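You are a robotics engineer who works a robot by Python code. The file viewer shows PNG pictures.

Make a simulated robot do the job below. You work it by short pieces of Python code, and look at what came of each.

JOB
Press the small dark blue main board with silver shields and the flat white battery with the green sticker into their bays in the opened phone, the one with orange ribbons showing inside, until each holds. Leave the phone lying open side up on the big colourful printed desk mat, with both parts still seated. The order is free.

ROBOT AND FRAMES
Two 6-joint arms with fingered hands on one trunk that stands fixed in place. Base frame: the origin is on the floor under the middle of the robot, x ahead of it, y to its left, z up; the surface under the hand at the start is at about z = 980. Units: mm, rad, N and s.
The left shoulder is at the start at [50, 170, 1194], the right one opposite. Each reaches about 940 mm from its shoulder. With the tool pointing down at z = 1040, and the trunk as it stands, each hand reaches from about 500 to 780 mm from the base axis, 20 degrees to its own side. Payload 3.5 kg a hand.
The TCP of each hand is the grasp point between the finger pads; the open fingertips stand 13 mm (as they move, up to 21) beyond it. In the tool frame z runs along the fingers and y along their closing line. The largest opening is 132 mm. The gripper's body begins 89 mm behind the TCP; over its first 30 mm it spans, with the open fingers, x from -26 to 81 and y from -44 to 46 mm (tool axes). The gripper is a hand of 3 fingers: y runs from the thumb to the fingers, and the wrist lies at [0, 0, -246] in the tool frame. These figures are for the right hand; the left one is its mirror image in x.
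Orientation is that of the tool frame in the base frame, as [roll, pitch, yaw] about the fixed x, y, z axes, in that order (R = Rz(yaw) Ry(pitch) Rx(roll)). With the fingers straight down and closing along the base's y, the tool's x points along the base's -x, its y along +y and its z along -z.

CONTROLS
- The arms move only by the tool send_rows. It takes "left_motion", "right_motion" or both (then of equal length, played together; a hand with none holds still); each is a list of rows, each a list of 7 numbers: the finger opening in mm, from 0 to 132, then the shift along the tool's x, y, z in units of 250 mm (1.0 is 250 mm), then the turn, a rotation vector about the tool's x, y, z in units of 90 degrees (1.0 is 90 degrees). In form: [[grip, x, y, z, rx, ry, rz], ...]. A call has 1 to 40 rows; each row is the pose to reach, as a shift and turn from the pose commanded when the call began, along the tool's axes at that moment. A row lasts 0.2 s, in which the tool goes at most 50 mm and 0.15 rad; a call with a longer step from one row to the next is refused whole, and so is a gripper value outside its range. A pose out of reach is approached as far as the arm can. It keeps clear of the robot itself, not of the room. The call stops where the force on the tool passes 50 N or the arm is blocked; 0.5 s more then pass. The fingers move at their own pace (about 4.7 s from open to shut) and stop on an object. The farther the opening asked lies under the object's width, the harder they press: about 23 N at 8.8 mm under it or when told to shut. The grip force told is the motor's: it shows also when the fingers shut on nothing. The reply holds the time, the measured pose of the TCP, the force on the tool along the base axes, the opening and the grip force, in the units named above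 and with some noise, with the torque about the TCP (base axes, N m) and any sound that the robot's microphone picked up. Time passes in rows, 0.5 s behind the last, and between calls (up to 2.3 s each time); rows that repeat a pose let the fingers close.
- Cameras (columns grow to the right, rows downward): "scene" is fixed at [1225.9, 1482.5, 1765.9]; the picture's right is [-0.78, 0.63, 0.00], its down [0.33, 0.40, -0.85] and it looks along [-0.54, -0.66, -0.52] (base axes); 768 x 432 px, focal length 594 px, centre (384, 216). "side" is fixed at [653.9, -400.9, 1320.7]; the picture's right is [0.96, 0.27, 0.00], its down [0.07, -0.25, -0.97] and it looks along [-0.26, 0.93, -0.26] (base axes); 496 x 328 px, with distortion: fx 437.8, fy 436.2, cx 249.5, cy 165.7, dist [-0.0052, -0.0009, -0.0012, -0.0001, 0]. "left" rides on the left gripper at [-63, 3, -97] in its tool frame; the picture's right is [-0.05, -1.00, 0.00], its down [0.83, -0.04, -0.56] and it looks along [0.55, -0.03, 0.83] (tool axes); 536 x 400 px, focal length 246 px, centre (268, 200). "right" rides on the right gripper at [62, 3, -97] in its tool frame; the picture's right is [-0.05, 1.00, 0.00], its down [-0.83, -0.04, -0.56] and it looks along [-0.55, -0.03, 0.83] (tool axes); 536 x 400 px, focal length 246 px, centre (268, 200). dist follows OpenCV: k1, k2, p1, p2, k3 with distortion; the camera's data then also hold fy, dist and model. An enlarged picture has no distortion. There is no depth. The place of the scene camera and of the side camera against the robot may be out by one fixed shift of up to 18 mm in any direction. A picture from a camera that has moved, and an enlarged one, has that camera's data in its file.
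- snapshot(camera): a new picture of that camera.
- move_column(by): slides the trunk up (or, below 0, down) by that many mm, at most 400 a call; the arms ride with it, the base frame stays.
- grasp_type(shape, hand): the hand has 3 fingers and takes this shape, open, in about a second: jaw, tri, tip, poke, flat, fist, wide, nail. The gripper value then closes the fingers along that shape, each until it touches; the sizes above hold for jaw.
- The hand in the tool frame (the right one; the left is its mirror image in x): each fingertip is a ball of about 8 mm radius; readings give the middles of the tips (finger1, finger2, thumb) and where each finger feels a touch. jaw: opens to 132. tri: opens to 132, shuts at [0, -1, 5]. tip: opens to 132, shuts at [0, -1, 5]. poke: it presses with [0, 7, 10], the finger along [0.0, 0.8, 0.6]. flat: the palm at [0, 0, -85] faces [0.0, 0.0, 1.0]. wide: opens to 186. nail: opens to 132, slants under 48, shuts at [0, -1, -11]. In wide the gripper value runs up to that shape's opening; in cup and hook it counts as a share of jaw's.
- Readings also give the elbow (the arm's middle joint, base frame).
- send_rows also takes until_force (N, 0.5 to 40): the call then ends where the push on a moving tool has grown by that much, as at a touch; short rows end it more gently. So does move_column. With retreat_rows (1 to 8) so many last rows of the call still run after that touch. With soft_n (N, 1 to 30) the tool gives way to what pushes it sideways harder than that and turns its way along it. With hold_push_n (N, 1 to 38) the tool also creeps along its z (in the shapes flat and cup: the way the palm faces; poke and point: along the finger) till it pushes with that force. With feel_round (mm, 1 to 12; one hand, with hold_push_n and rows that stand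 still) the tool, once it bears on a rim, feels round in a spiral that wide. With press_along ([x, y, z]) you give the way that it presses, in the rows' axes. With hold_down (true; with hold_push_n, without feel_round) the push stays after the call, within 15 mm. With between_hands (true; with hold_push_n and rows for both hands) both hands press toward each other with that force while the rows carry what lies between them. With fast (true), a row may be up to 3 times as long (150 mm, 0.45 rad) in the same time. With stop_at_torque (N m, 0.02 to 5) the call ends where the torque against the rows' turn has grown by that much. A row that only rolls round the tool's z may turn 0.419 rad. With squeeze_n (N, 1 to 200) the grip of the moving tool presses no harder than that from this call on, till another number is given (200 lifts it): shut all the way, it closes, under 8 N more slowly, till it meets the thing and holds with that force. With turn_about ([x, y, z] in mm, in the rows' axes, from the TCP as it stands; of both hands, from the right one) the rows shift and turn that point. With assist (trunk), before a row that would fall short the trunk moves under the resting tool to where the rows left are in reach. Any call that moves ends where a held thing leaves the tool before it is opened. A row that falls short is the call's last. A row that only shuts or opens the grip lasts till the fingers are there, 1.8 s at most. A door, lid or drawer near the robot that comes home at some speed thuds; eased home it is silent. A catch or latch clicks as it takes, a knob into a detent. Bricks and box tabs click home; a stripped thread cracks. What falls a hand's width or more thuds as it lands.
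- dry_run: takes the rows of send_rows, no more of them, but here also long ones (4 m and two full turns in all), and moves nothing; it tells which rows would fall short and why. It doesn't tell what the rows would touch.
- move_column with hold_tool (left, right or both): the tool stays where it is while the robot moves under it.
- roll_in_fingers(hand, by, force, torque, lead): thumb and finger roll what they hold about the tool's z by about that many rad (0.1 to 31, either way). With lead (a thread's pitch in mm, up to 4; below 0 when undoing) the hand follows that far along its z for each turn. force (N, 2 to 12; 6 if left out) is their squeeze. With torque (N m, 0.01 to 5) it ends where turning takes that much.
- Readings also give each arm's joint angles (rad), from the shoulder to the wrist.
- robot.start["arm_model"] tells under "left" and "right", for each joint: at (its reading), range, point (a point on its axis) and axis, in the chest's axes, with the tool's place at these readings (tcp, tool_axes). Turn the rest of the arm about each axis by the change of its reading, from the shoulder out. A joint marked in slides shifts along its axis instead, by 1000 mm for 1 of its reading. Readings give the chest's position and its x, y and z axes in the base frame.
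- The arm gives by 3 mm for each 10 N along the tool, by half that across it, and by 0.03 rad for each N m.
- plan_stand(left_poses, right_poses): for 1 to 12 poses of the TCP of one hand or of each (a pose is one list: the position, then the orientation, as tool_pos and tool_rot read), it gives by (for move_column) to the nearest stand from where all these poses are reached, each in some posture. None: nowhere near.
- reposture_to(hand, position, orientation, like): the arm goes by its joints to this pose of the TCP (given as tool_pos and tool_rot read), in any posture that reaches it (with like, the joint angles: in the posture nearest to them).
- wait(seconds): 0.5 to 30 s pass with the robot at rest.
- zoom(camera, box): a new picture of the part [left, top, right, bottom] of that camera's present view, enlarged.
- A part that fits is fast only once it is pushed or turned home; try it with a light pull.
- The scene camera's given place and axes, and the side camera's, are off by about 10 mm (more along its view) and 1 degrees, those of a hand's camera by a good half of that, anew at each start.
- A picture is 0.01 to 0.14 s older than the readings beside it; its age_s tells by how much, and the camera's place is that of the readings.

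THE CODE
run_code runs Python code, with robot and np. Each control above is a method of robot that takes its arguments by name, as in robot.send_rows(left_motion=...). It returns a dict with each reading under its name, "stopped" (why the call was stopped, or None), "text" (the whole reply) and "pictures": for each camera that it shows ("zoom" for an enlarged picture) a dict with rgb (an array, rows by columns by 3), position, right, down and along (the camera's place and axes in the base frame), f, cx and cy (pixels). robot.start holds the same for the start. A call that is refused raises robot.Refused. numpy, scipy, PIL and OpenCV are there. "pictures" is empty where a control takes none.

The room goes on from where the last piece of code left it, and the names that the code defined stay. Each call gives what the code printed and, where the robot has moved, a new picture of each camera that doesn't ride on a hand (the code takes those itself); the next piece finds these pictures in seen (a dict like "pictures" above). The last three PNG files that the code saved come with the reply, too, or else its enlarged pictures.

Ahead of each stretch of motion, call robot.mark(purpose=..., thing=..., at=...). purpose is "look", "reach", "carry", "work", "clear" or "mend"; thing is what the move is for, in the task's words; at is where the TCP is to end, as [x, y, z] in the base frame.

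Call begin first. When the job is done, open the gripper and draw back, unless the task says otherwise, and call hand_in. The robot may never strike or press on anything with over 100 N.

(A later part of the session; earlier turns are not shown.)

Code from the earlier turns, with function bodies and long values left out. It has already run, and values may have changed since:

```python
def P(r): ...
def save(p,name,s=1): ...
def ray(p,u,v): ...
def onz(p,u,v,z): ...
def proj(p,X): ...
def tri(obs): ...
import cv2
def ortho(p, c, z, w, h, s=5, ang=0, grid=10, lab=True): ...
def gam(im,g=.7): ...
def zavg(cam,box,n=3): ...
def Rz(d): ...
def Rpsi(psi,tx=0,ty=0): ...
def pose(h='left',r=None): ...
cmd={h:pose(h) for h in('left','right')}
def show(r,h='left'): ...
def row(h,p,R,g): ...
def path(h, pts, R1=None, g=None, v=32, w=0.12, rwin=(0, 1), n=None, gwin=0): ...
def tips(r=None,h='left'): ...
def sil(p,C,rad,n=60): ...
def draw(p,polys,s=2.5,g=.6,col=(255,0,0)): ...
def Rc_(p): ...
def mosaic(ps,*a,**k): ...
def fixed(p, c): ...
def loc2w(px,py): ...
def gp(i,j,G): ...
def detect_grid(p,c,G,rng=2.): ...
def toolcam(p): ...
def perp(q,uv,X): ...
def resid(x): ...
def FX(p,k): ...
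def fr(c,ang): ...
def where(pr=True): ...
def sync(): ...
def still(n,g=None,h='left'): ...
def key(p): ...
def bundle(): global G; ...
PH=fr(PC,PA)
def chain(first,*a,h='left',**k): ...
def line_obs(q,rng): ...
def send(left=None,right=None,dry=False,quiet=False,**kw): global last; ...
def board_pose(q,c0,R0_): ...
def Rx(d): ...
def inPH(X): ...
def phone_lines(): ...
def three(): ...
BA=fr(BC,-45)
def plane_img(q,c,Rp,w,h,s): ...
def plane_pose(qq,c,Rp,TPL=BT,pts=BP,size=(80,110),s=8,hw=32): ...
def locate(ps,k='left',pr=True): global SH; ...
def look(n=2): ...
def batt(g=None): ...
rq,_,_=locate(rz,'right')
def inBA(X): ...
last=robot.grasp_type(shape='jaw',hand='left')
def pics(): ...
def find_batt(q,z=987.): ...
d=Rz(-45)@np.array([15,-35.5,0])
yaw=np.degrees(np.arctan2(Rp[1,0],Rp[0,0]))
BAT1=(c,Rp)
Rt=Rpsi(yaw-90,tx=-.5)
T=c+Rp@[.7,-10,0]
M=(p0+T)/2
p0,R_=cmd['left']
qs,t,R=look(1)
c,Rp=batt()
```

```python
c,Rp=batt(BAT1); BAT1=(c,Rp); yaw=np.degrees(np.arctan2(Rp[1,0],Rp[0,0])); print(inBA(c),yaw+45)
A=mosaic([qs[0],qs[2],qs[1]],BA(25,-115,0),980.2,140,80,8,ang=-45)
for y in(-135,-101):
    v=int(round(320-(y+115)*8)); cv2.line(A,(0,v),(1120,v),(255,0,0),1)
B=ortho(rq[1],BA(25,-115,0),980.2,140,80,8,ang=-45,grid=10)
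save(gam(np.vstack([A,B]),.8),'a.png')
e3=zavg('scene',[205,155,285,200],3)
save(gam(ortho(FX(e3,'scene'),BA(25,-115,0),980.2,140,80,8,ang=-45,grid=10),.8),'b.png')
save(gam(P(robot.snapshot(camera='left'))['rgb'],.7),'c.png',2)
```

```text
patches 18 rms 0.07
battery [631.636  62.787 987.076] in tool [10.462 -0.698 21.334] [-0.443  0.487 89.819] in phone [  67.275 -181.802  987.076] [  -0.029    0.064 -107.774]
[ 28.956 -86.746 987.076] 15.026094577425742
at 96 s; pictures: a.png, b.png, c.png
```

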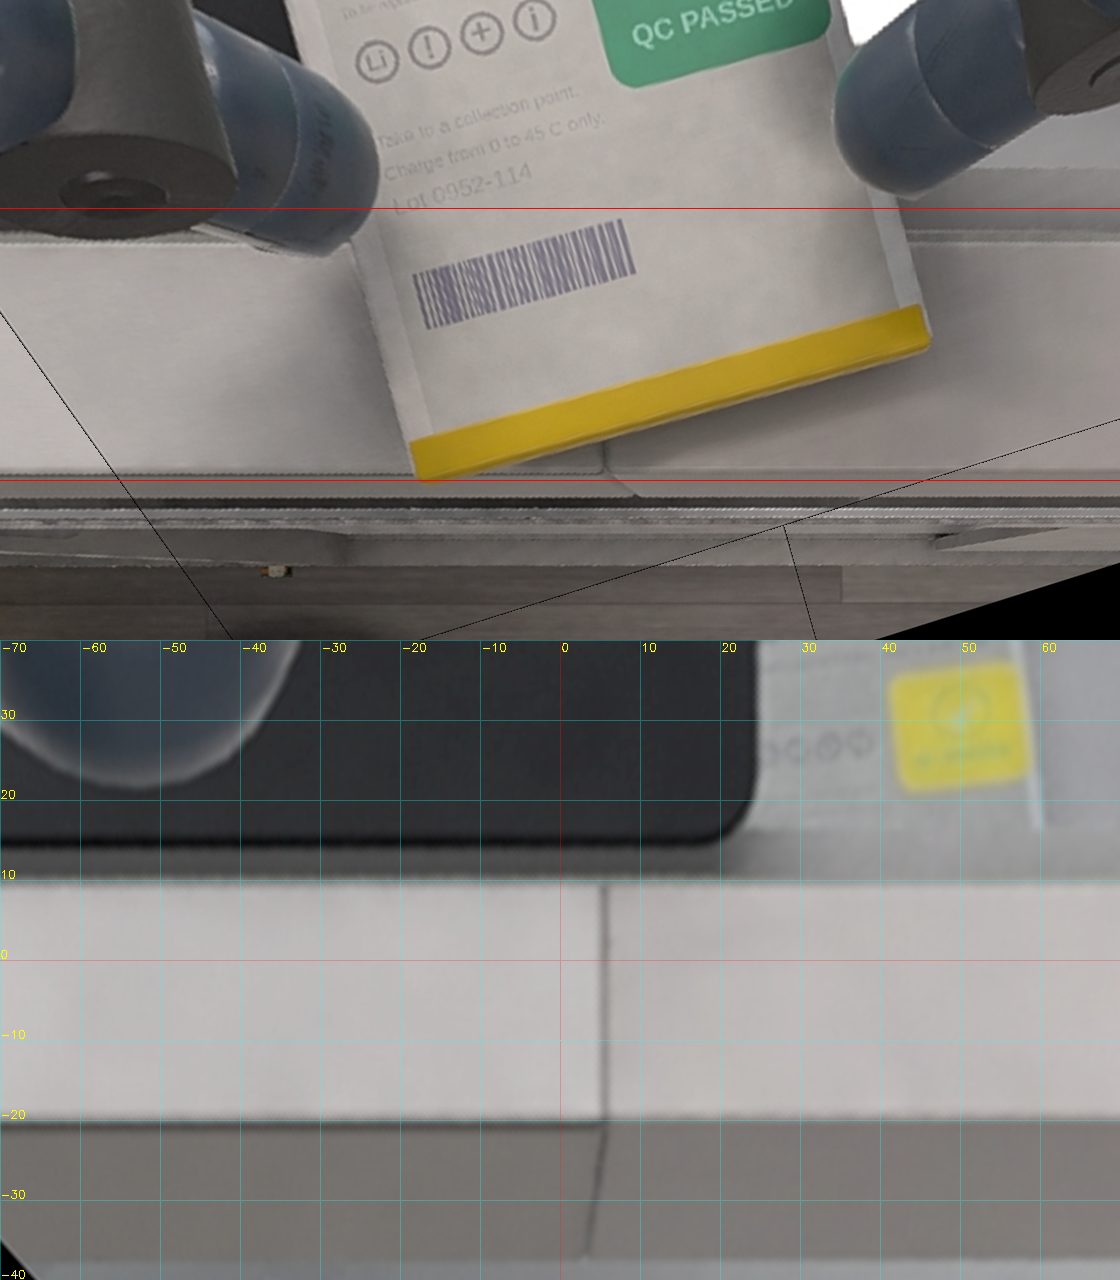

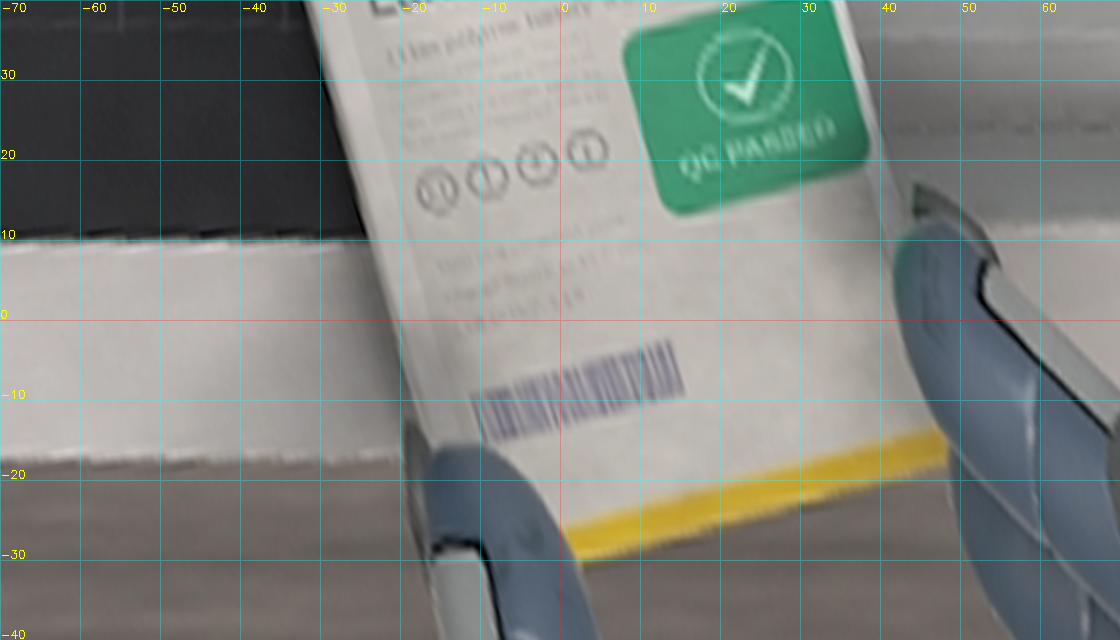

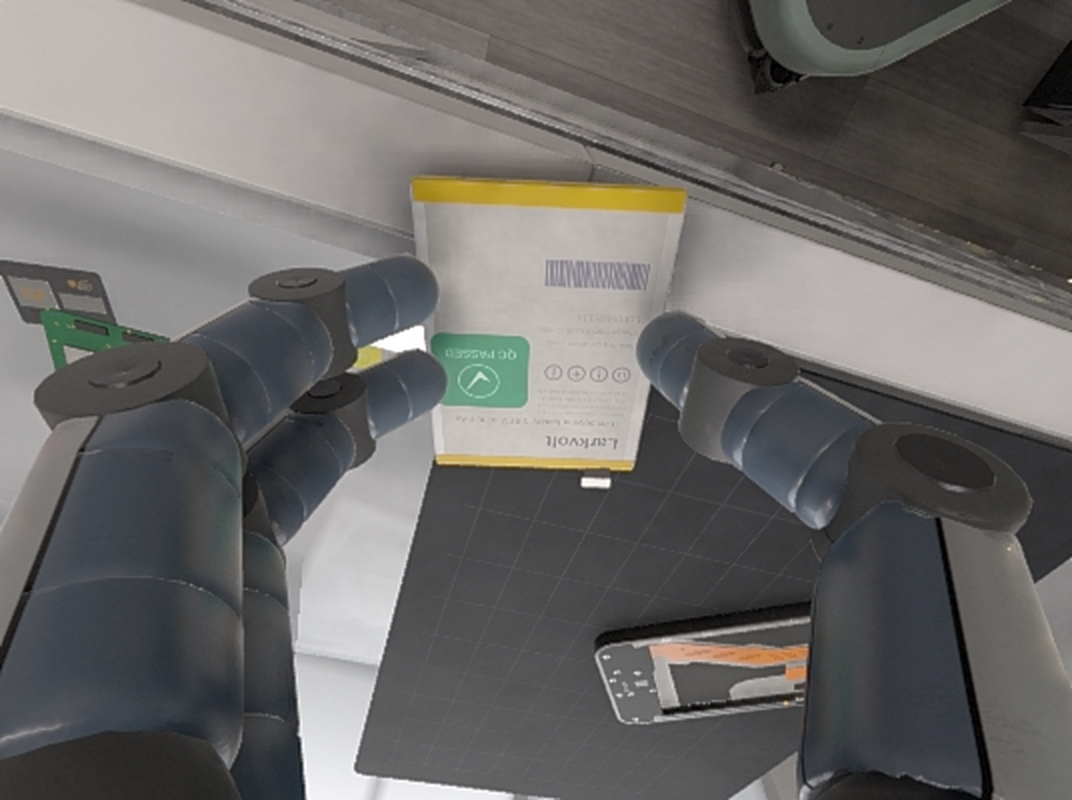

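```python
cmd['left']=(t,R); SH=np.array([-1.5,-6,0])
Rt=Rpsi(yaw-90,tx=-.5); T=c+Rp@[.9,-11.5,0]; T[2]=995
robot.mark(purpose='mend',thing='battery',at=[float(T[0]),float(T[1]),994.])
ps=chain([(t,R,67)],[T+[0,0,6],T],Rt,n=4)+[(T-[0,0,d],Rt,g) for d,g in((1.5,67),(2.8,67),(2.8,67),(2.8,48),(2.8,48),(2.8,48))]
send(ps,squeeze_n=4.5)
qs,t,R=look(1); c,Rp=batt(BAT1); print([inBA(t+R@np.array(f)) for f in last['left_fingertips']]); print([Rp.T@(t+R@np.array(f)-c) for f in last['left_touch'] if f]); pics()
```

```text
stopped: None t 99.5
{'tool_pos': [627.4, 58.7, 994.4], 'tool_rot': [3.135, 0.003, 1.05], 'contact_force': [0.0, -0.2, 6.7], 'mean force': [-0.08, 0.02, 6.54], 'ft_torque': [-0.01, 0.01, 0.01], 'grip_width': 59.2, 'grip_force': 4.5, 'shape': 'jaw', 'fingertips': [[-11.4, 37.0, 5.0], [11.8, 36.7, 4.8], [0.0, -39.4, 3.7]], 'touch': [[-10.9, 33.8, 10.6], [11.7, 33.6, 10.6], [1.0, -37.8, 9.1]], 'joint angles': [-0.188, 1.649, 0.0, 0.169, 0.007, -1.644, -0.332], "joints allow a turn about the tool's z of": [2.618, -3.316]}
{'trunk travel left (down, up)': [-679.0, 31.0], 'chest position': [-0.2, 0.8, 1194.7]}
cmd [626.67   52.375 992.2  ]
lines 257 med 0.019 shift [-0.956 -5.417 -1.201] sd [0.03  0.016 0.036 0.005 0.007 0.005]
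tool by grid [626.589  51.458 993.804] minus cmd [-0.081 -0.917  1.604] turn (tool axes) [-0.018 -0.033 -0.166]
patches 21 rms 0.06
battery [631.8    62.755 986.969] in tool [12.397 -1.156  6.817] [-0.382  0.473 89.957] in phone [  67.442 -181.798  986.969] [   0.04    -0.004 -107.65 ]
[array([ 72.135, -99.622, 989.145]), array([ 65.764, -77.312, 989.329]), array([  -4.591, -108.643,  989.747])]
[array([ 35.007, -23.275,  -3.427]), array([34.791, -0.675, -3.452]), array([-36.612, -11.426,  -2.62 ])]
at 100 s; pictures: scene, side, c.png, b.png, a.png
```

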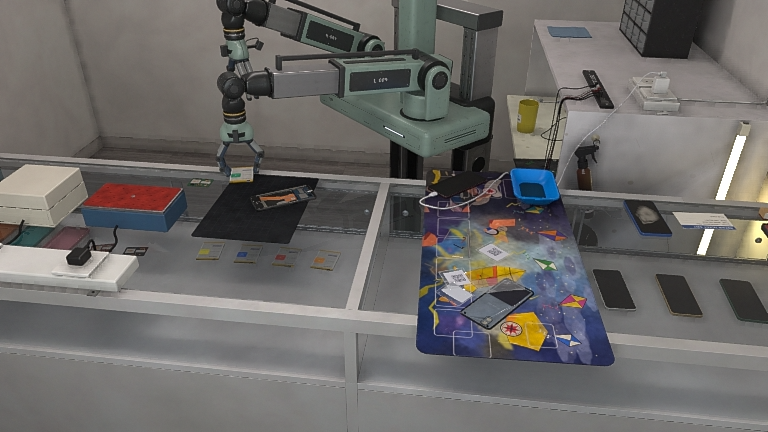

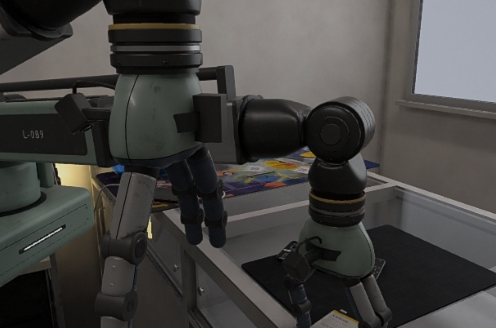

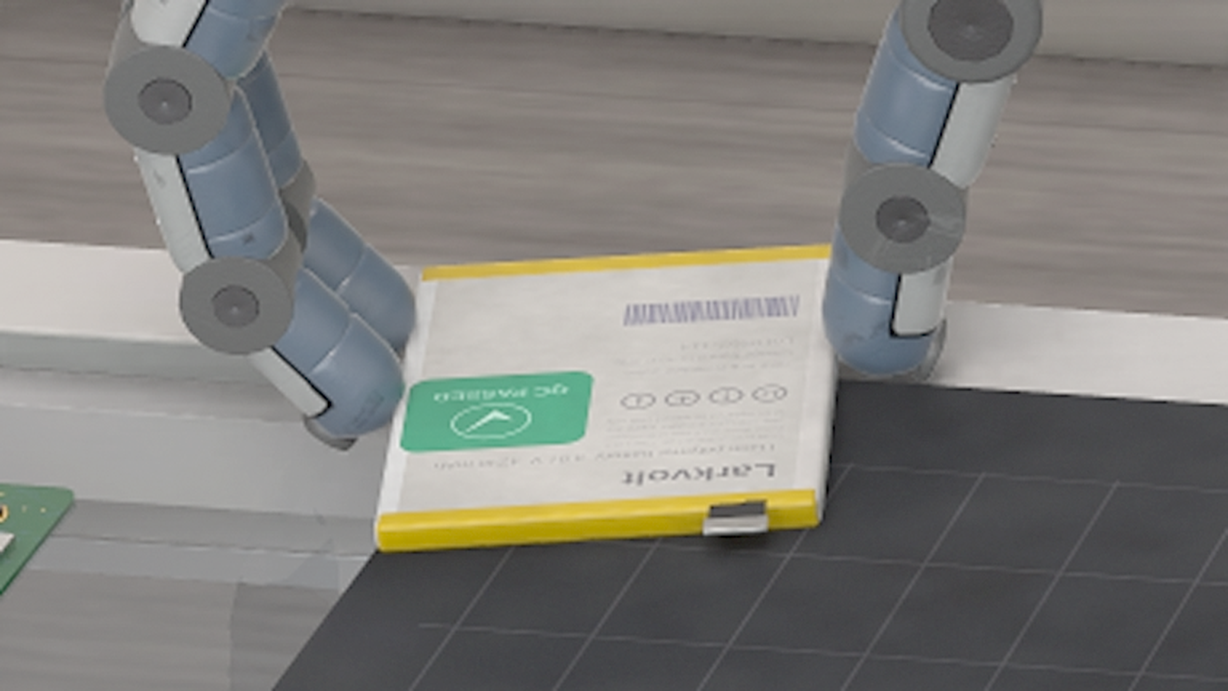

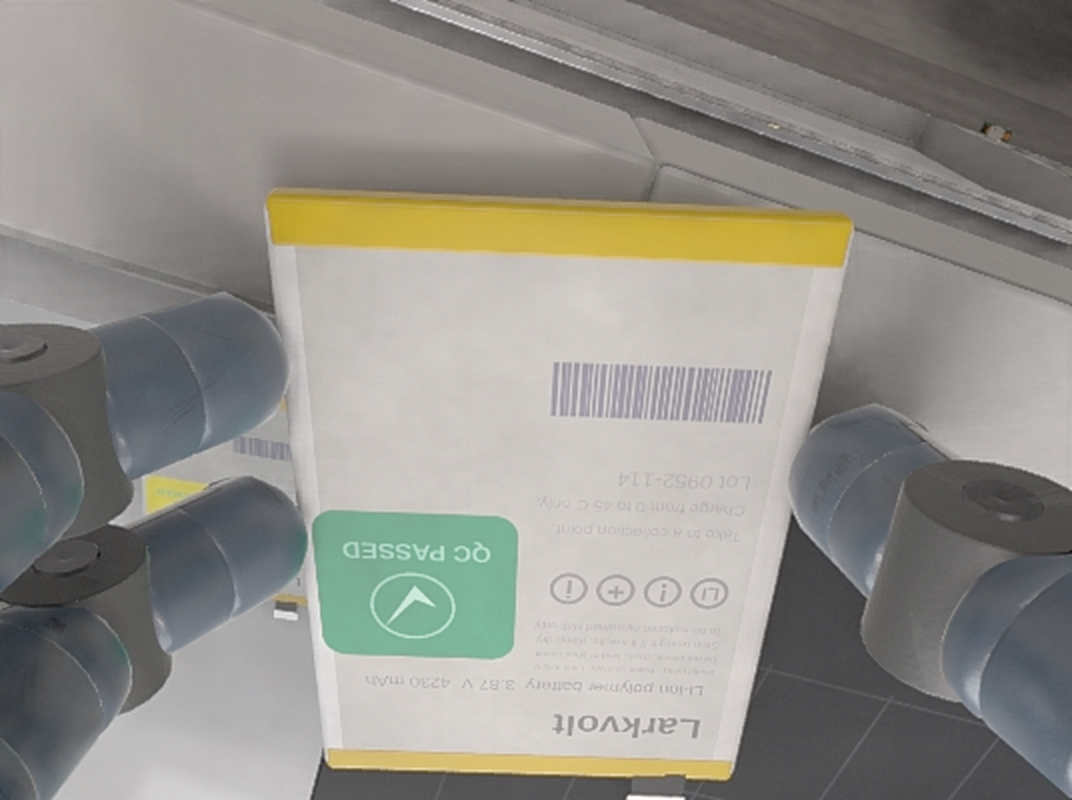

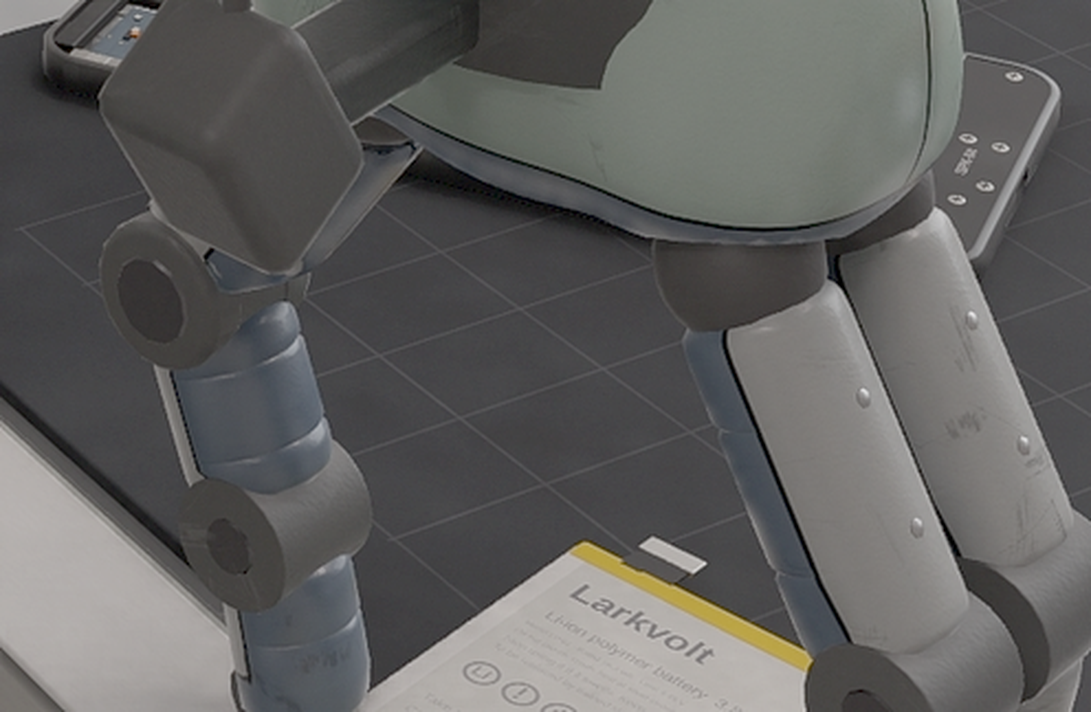

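```python
at,aR=R.T@(c-t),R.T@Rp; BAT1=(c,Rp)
p0,R_=cmd['left']
robot.mark(purpose='carry',thing='battery',at=[float(v) for v in PH(26,0.5,1002)])
send([(p0+[0,0,d],R_,48) for d in(1.5,3,4.5,6,7.5)])
def quick(g=None):
    global qs,t,R
    qs,t,R=locate([zavg('left',[110,60,450,314],1)],pr=False); return batt(g)
for i in range(3):
    try: c,Rp=quick()
    except Exception as ex: print(ex)
pics()
```

```text
stopped: None t 100.8
{'tool_pos': [628.5, 59.5, 999.2], 'tool_rot': [3.133, 0.004, 1.05], 'contact_force': [-0.1, -0.1, -0.3], 'ft_torque': [0.0, 0.01, 0.02], 'grip_width': 58.3, 'grip_force': 4.2, 'shape': 'jaw', 'fingertips': [[-12.4, 36.5, 4.8], [12.0, 36.1, 4.6], [0.7, -38.7, 4.8]], 'touch': [[-12.5, 30.0, 7.8], [10.9, 29.4, 8.7], [-0.1, -33.3, 6.4]], 'joint angles': [-0.187, 1.658, 0.0, 0.169, 0.007, -1.651, -0.332], "joints allow a turn about the tool's z of": [2.618, -3.316]}
{'trunk travel left (down, up)': [-679.0, 31.0], 'chest position': [0.3, 0.8, 1194.6]}
cmd [626.67   52.375 999.7  ]
patches 21 rms 0.05
battery [631.948  63.49  989.754] in tool [12.332 -1.086  8.732] [-3.602 -1.263 89.939] in phone [  67.431 -181.049  989.754] [  -1.346    3.576 -107.615]
patches 21 rms 0.05
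battery [631.957  63.494 989.753] in tool [12.332 -1.087  8.734] [-3.597 -1.264 89.94 ] in phone [  67.439 -181.043  989.753] [  -1.346    3.577 -107.609]
patches 21 rms 0.05
battery [631.952  63.49  989.764] in tool [12.332 -1.086  8.732] [-3.598 -1.265 89.937] in phone [  67.435 -181.048  989.764] [  -1.352    3.58  -107.613]
at 101 s; pictures: scene, side, c.png, b.png, a.png
```

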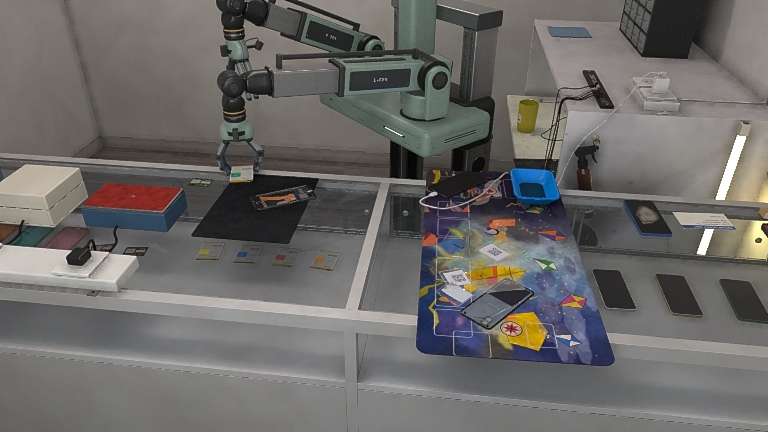

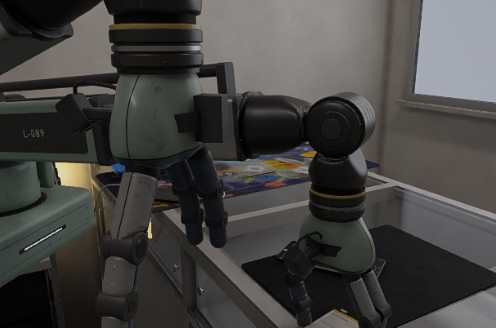

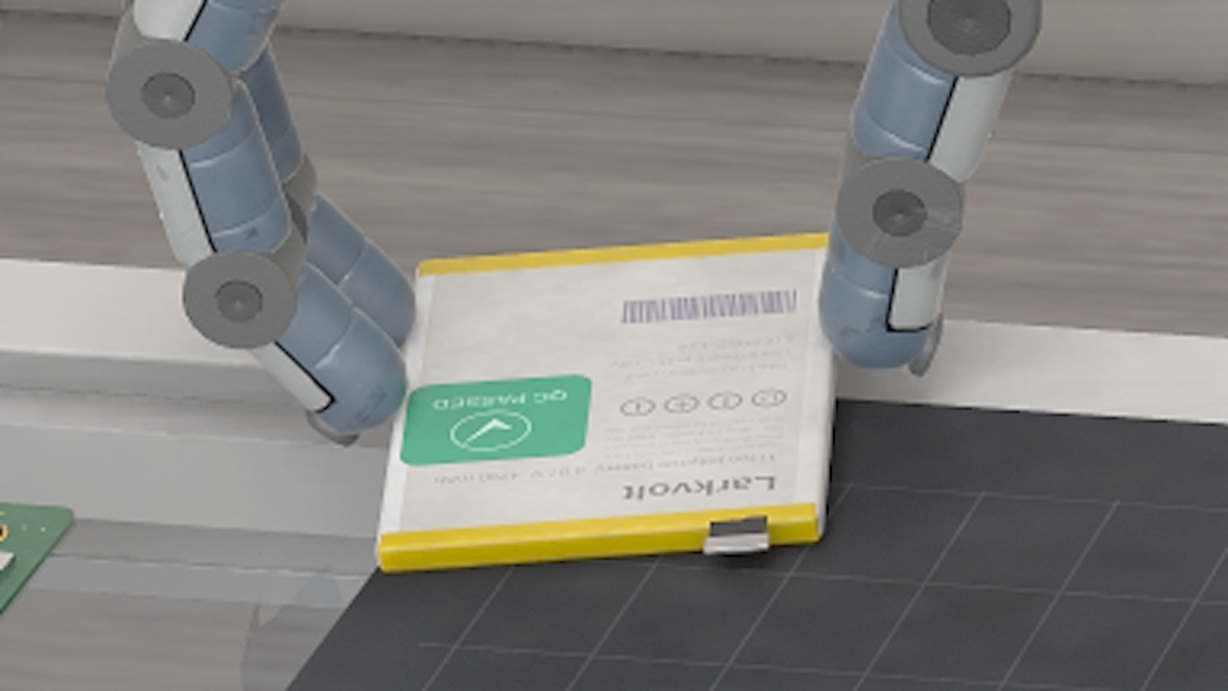

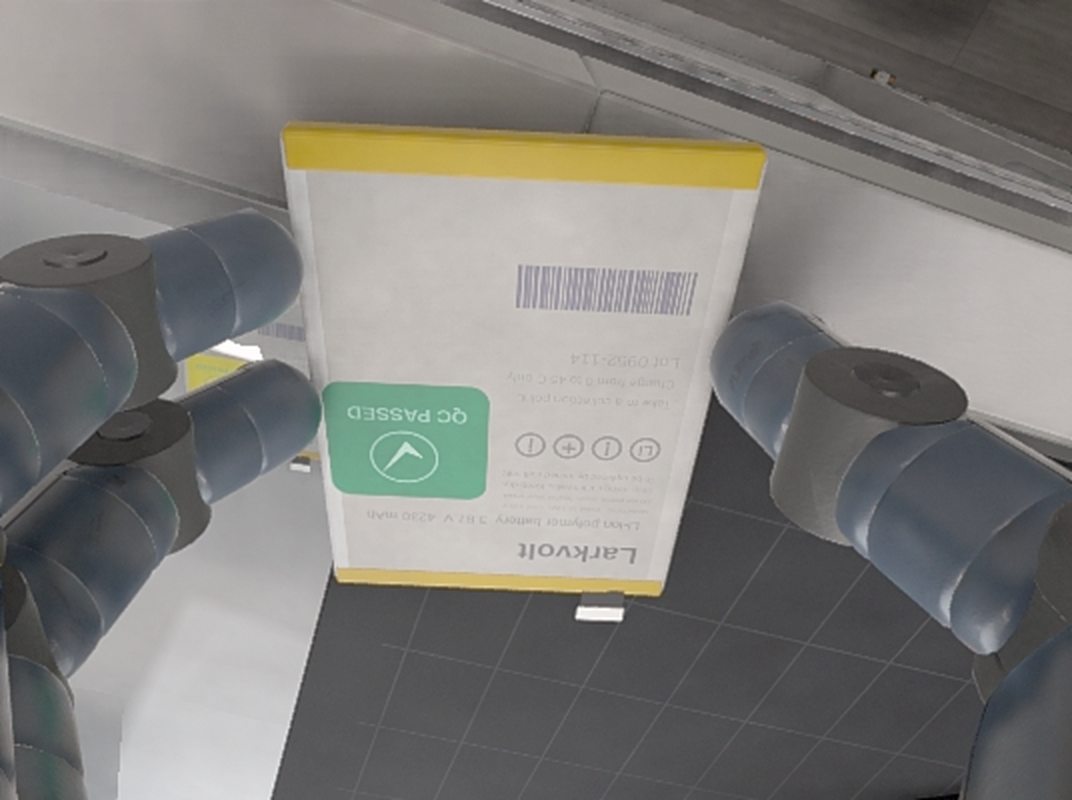

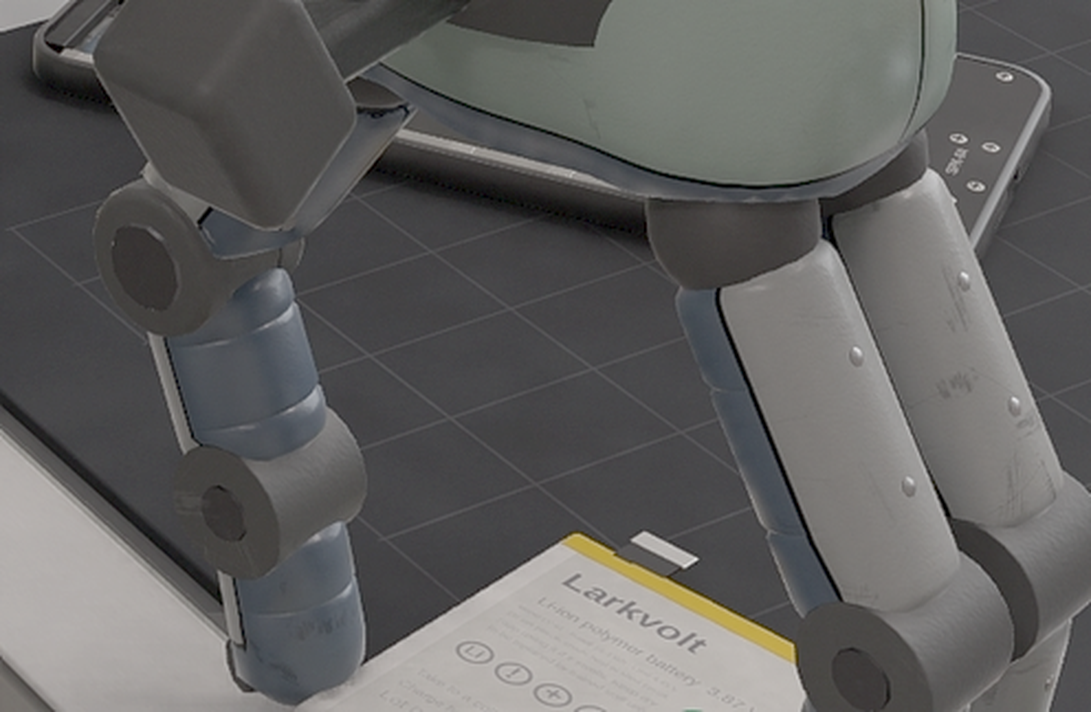

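```python
at,aR=R.T@(c-t),R.T@Rp
last=robot.wait(seconds=1); show(last)
c,Rp=quick()
```

```text
stopped: None t 101.8
{'tool_pos': [629.1, 58.5, 1000.5], 'tool_rot': [3.131, 0.005, 1.051], 'contact_force': [1.5, -1.5, 2.1], 'mean force': [0.43, -0.11, 0.88], 'ft_torque': [-0.01, -0.05, -0.01], 'grip_width': 45.6, 'grip_force': 2.2, 'shape': 'jaw', 'fingertips': [[-11.5, 31.1, 4.9], [12.2, 30.4, 4.7], [-0.4, -31.1, 3.4]], 'touch': [[-9.6, 31.2, 14.1], [12.5, 30.8, 13.7], [0.2, -30.6, 12.5]], 'joint angles': [-0.187, 1.66, 0.0, 0.169, 0.009, -1.651, -0.332]}
{'trunk travel left (down, up)': [-679.0, 31.0], 'chest position': [0.3, 0.7, 1194.7]}
patches 18 rms 0.04
battery [633.59   62.841 986.937] in tool [12.727 -0.408 13.121] [-0.483  0.728 89.709] in phone [  69.174 -181.337  986.937] [   0.094   -0.034 -107.894]
at 102 s; pictures: scene, side, 556_zoom.png
```

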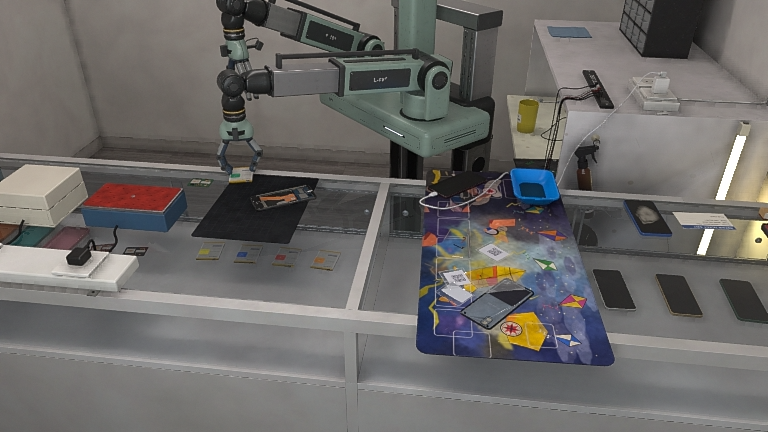

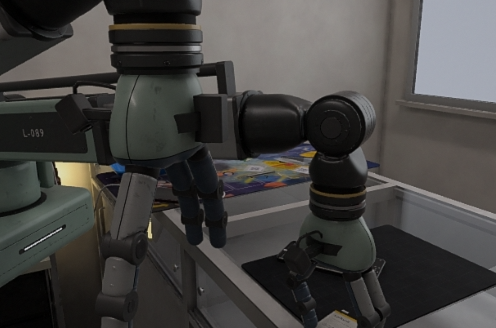

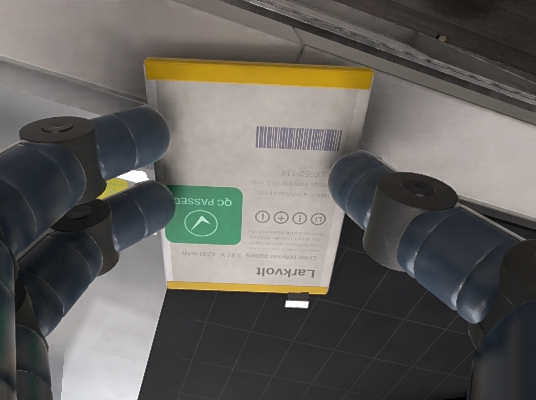

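```python
BAT1=(c,Rp); yaw=np.degrees(np.arctan2(Rp[1,0],Rp[0,0])); print(inBA(c),yaw+45)
cmd['left']=(t-[0,0,.5],R)
def pushpose(c,yaw,back=0):
    Rt=Rpsi(yaw-90+21,tx=-.7); f1=np.array([-12,14.,0])
    X=np.array(c)+Rz(yaw)@[23,42.65+5.4+back,0]; T=X-Rt@f1; T[2]=997.6
    return T,Rt
T,Rt=pushpose(c,yaw,3); print([Rp.T@(T+Rt@np.array(f)-c) for f in([-12,14,5],[12,14,5],[0,-15.5,4])])
robot.mark(purpose='mend',thing='battery',at=[float(v) for v in T])
ps=chain([(t+[0,0,3],R,46)],[t+[0,0,14],T+[0,0,20],T],Rt,g=12,n=9)
rs=path('right',[[500,-200,1153]],n=len(ps))
send(ps,rs,squeeze_n=200,quiet=True); show(last)
qs,t,R=look(1); c,Rp=batt(BAT1); print([Rp.T@(t+R@np.array(f)-c) for f in last['left_fingertips']]); pics()
```

```text
[ 30.299 -85.326 986.937] 14.906339474411133
[array([23.052, 51.079,  5.79 ]), array([14.451, 73.485,  5.755]), array([-8.799, 51.707,  6.402])]
stopped: None t 105.0
{'tool_pos': [668.6, 115.9, 1000.1], 'tool_rot': [3.129, 0.004, 1.402], 'contact_force': [-0.2, -2.4, 6.4], 'ft_torque': [-0.04, -0.07, -0.1], 'grip_width': 42.7, 'grip_force': 23.2, 'shape': 'jaw', 'fingertips': [[-12.3, 31.6, 5.8], [12.2, 30.4, 4.7], [0.4, -29.2, 3.6]], 'touch': [[-9.8, 30.8, 14.7], [12.7, 30.1, 14.0], [-2.4, -31.7, 14.4]], 'joint angles': [-0.084, 1.656, 0.0, 0.201, 0.003, -1.646, -0.084], "joints allow a turn about the tool's z of": [2.793, -2.967]}
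{'trunk travel left (down, up)': [-679.0, 31.0], 'chest position': [-0.3, 0.5, 1194.7]}
lines 263 med 0.016 shift [-1.229 -5.38   0.072] sd [0.026 0.015 0.022 0.005 0.007 0.004]
tool by grid [ 667.329  110.746 1001.133] minus cmd [0.168 1.207 3.533] turn (tool axes) [-0.1    0.015  0.576]
patches 0 rms 0.0
battery [ 641.71    59.066 1006.97 ] in tool [-55.246 -16.491  -6.089] [-40.976 -83.788  44.025] in phone [  77.908 -183.31  1006.97 ] [-96.048  43.563 -91.762]
[array([33.551, 38.521, 41.096]), array([34.041, 37.407, 65.62 ]), array([-14.096,   1.556,  56.132])]
at 105 s; pictures: scene, side, c.png, b.png, a.png
```

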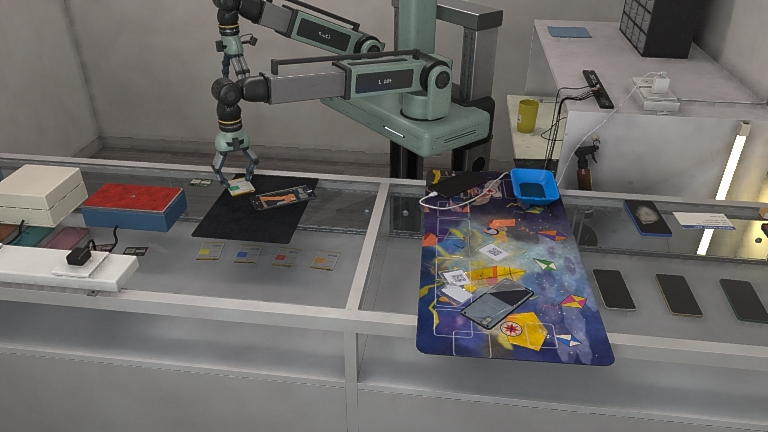

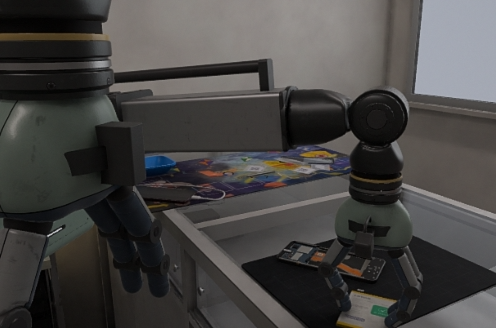

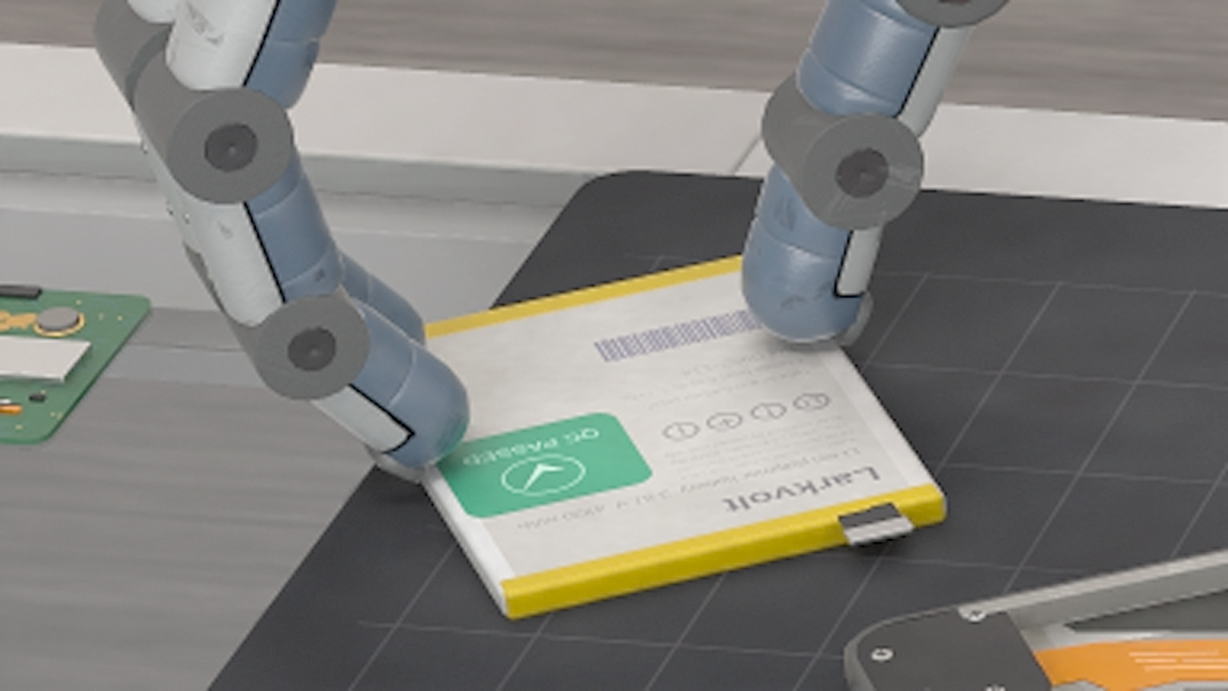

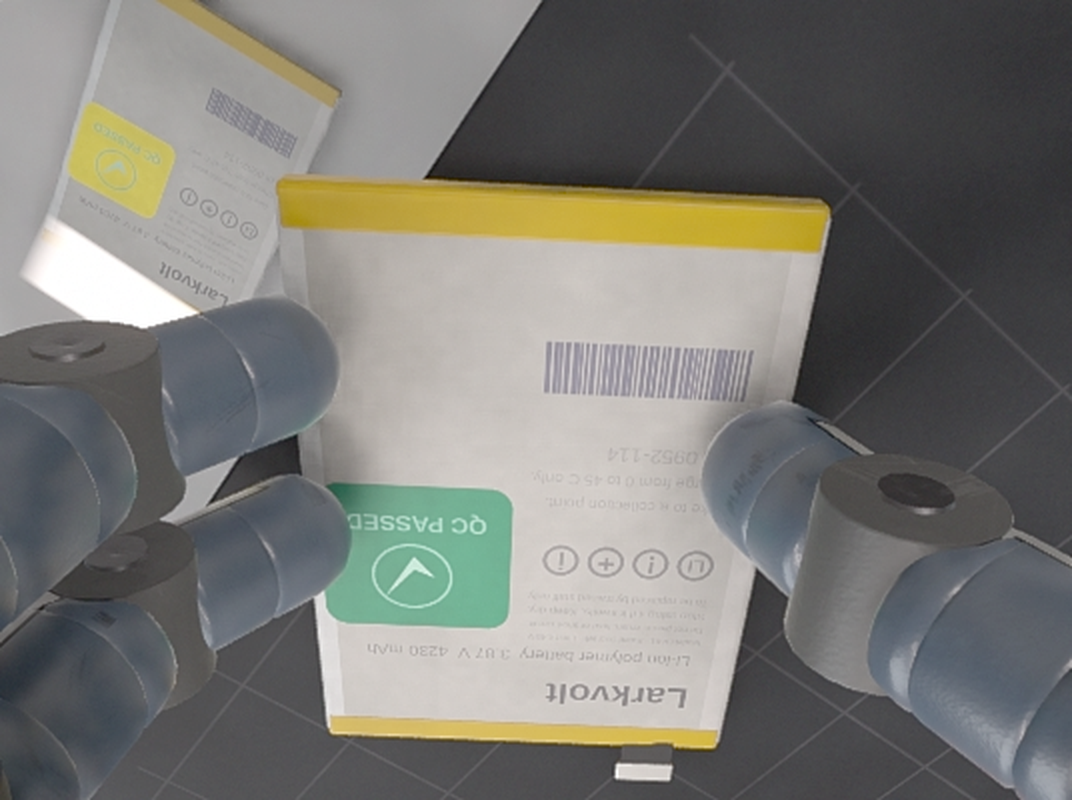

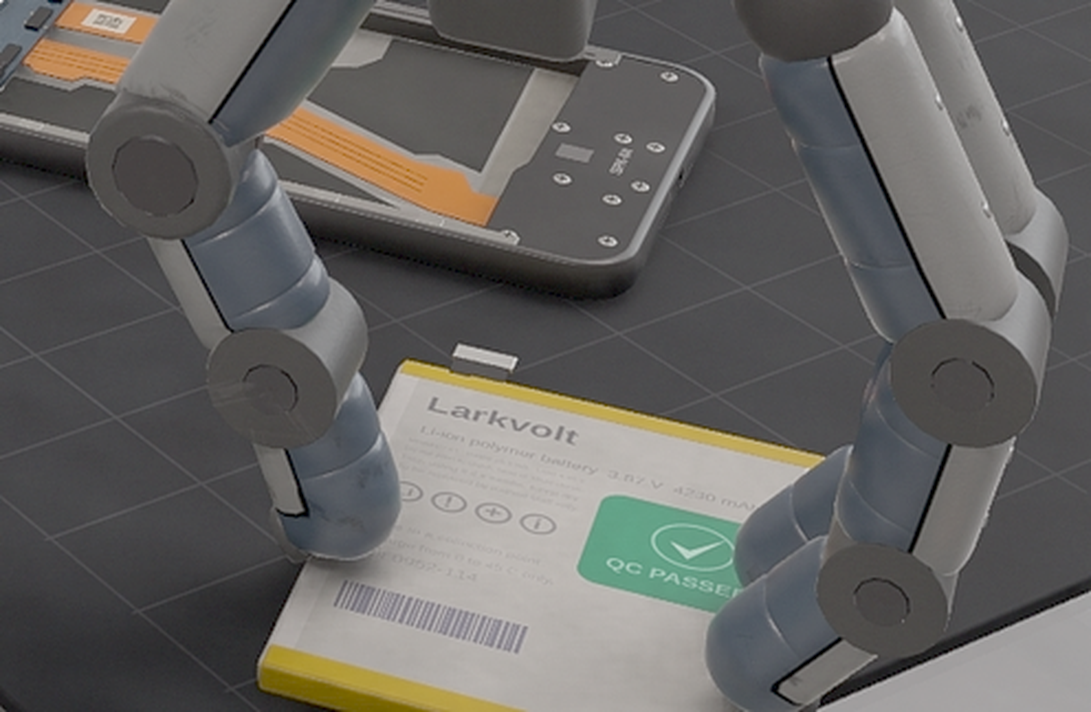

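```python
c,Rp=batt(find_batt(qs[0])); at,aR=R.T@(c-t),R.T@Rp
robot.mark(purpose='carry',thing='battery',at=[float(v) for v in PH(28,0.5,1004)])
p0,R_=cmd['left']
send([(p0+[0,0,d],R_,12) for d in(2,4.5,8,12,15)])
qs,t,R=look(1); c,Rp=batt(); pics()
```

```text
0.6924899
patches 18 rms 0.05
battery [669.242 123.207 986.985] in tool [12.6   -0.404 14.149] [-0.703  0.617 89.678] in phone [  91.263 -114.8    986.985] [  0.007   0.056 -87.791]
stopped: None t 106.6
{'tool_pos': [667.7, 116.9, 1012.6], 'tool_rot': [3.134, 0.002, 1.405], 'contact_force': [-0.8, 0.2, -0.3], 'ft_torque': [0.0, 0.01, -0.03], 'grip_width': 42.4, 'grip_force': 22.6, 'shape': 'jaw', 'fingertips': [[-12.3, 31.6, 5.8], [11.6, 30.8, 6.1], [0.4, -29.2, 3.6]], 'touch': [[-10.2, 31.4, 15.0], [13.5, 31.0, 14.4], [-0.9, -32.3, 13.4]], 'joint angles': [-0.084, 1.676, 0.0, 0.201, 0.002, -1.669, -0.082], "joints allow a turn about the tool's z of": [2.793, -2.967]}
{'trunk travel left (down, up)': [-679.0, 31.0], 'chest position': [-0.1, -0.5, 1193.4]}
cmd [ 667.161  109.539 1012.6  ]
lines 255 med 0.015 shift [-1.303 -5.302  1.575] sd [0.029 0.017 0.023 0.005 0.008 0.004]
tool by grid [ 667.095  111.537 1013.027] minus cmd [-0.066  1.998  0.427] turn (tool axes) [0.179 0.089 0.469]
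patches 18 rms 0.04
battery [668.963 124.043 998.807] in tool [12.62  -0.365 14.239] [-0.747  0.678 89.711] in phone [  90.814 -114.041  998.807] [  0.337   0.27  -87.648]
at 107 s; pictures: scene, side, c.png, b.png, a.png
```

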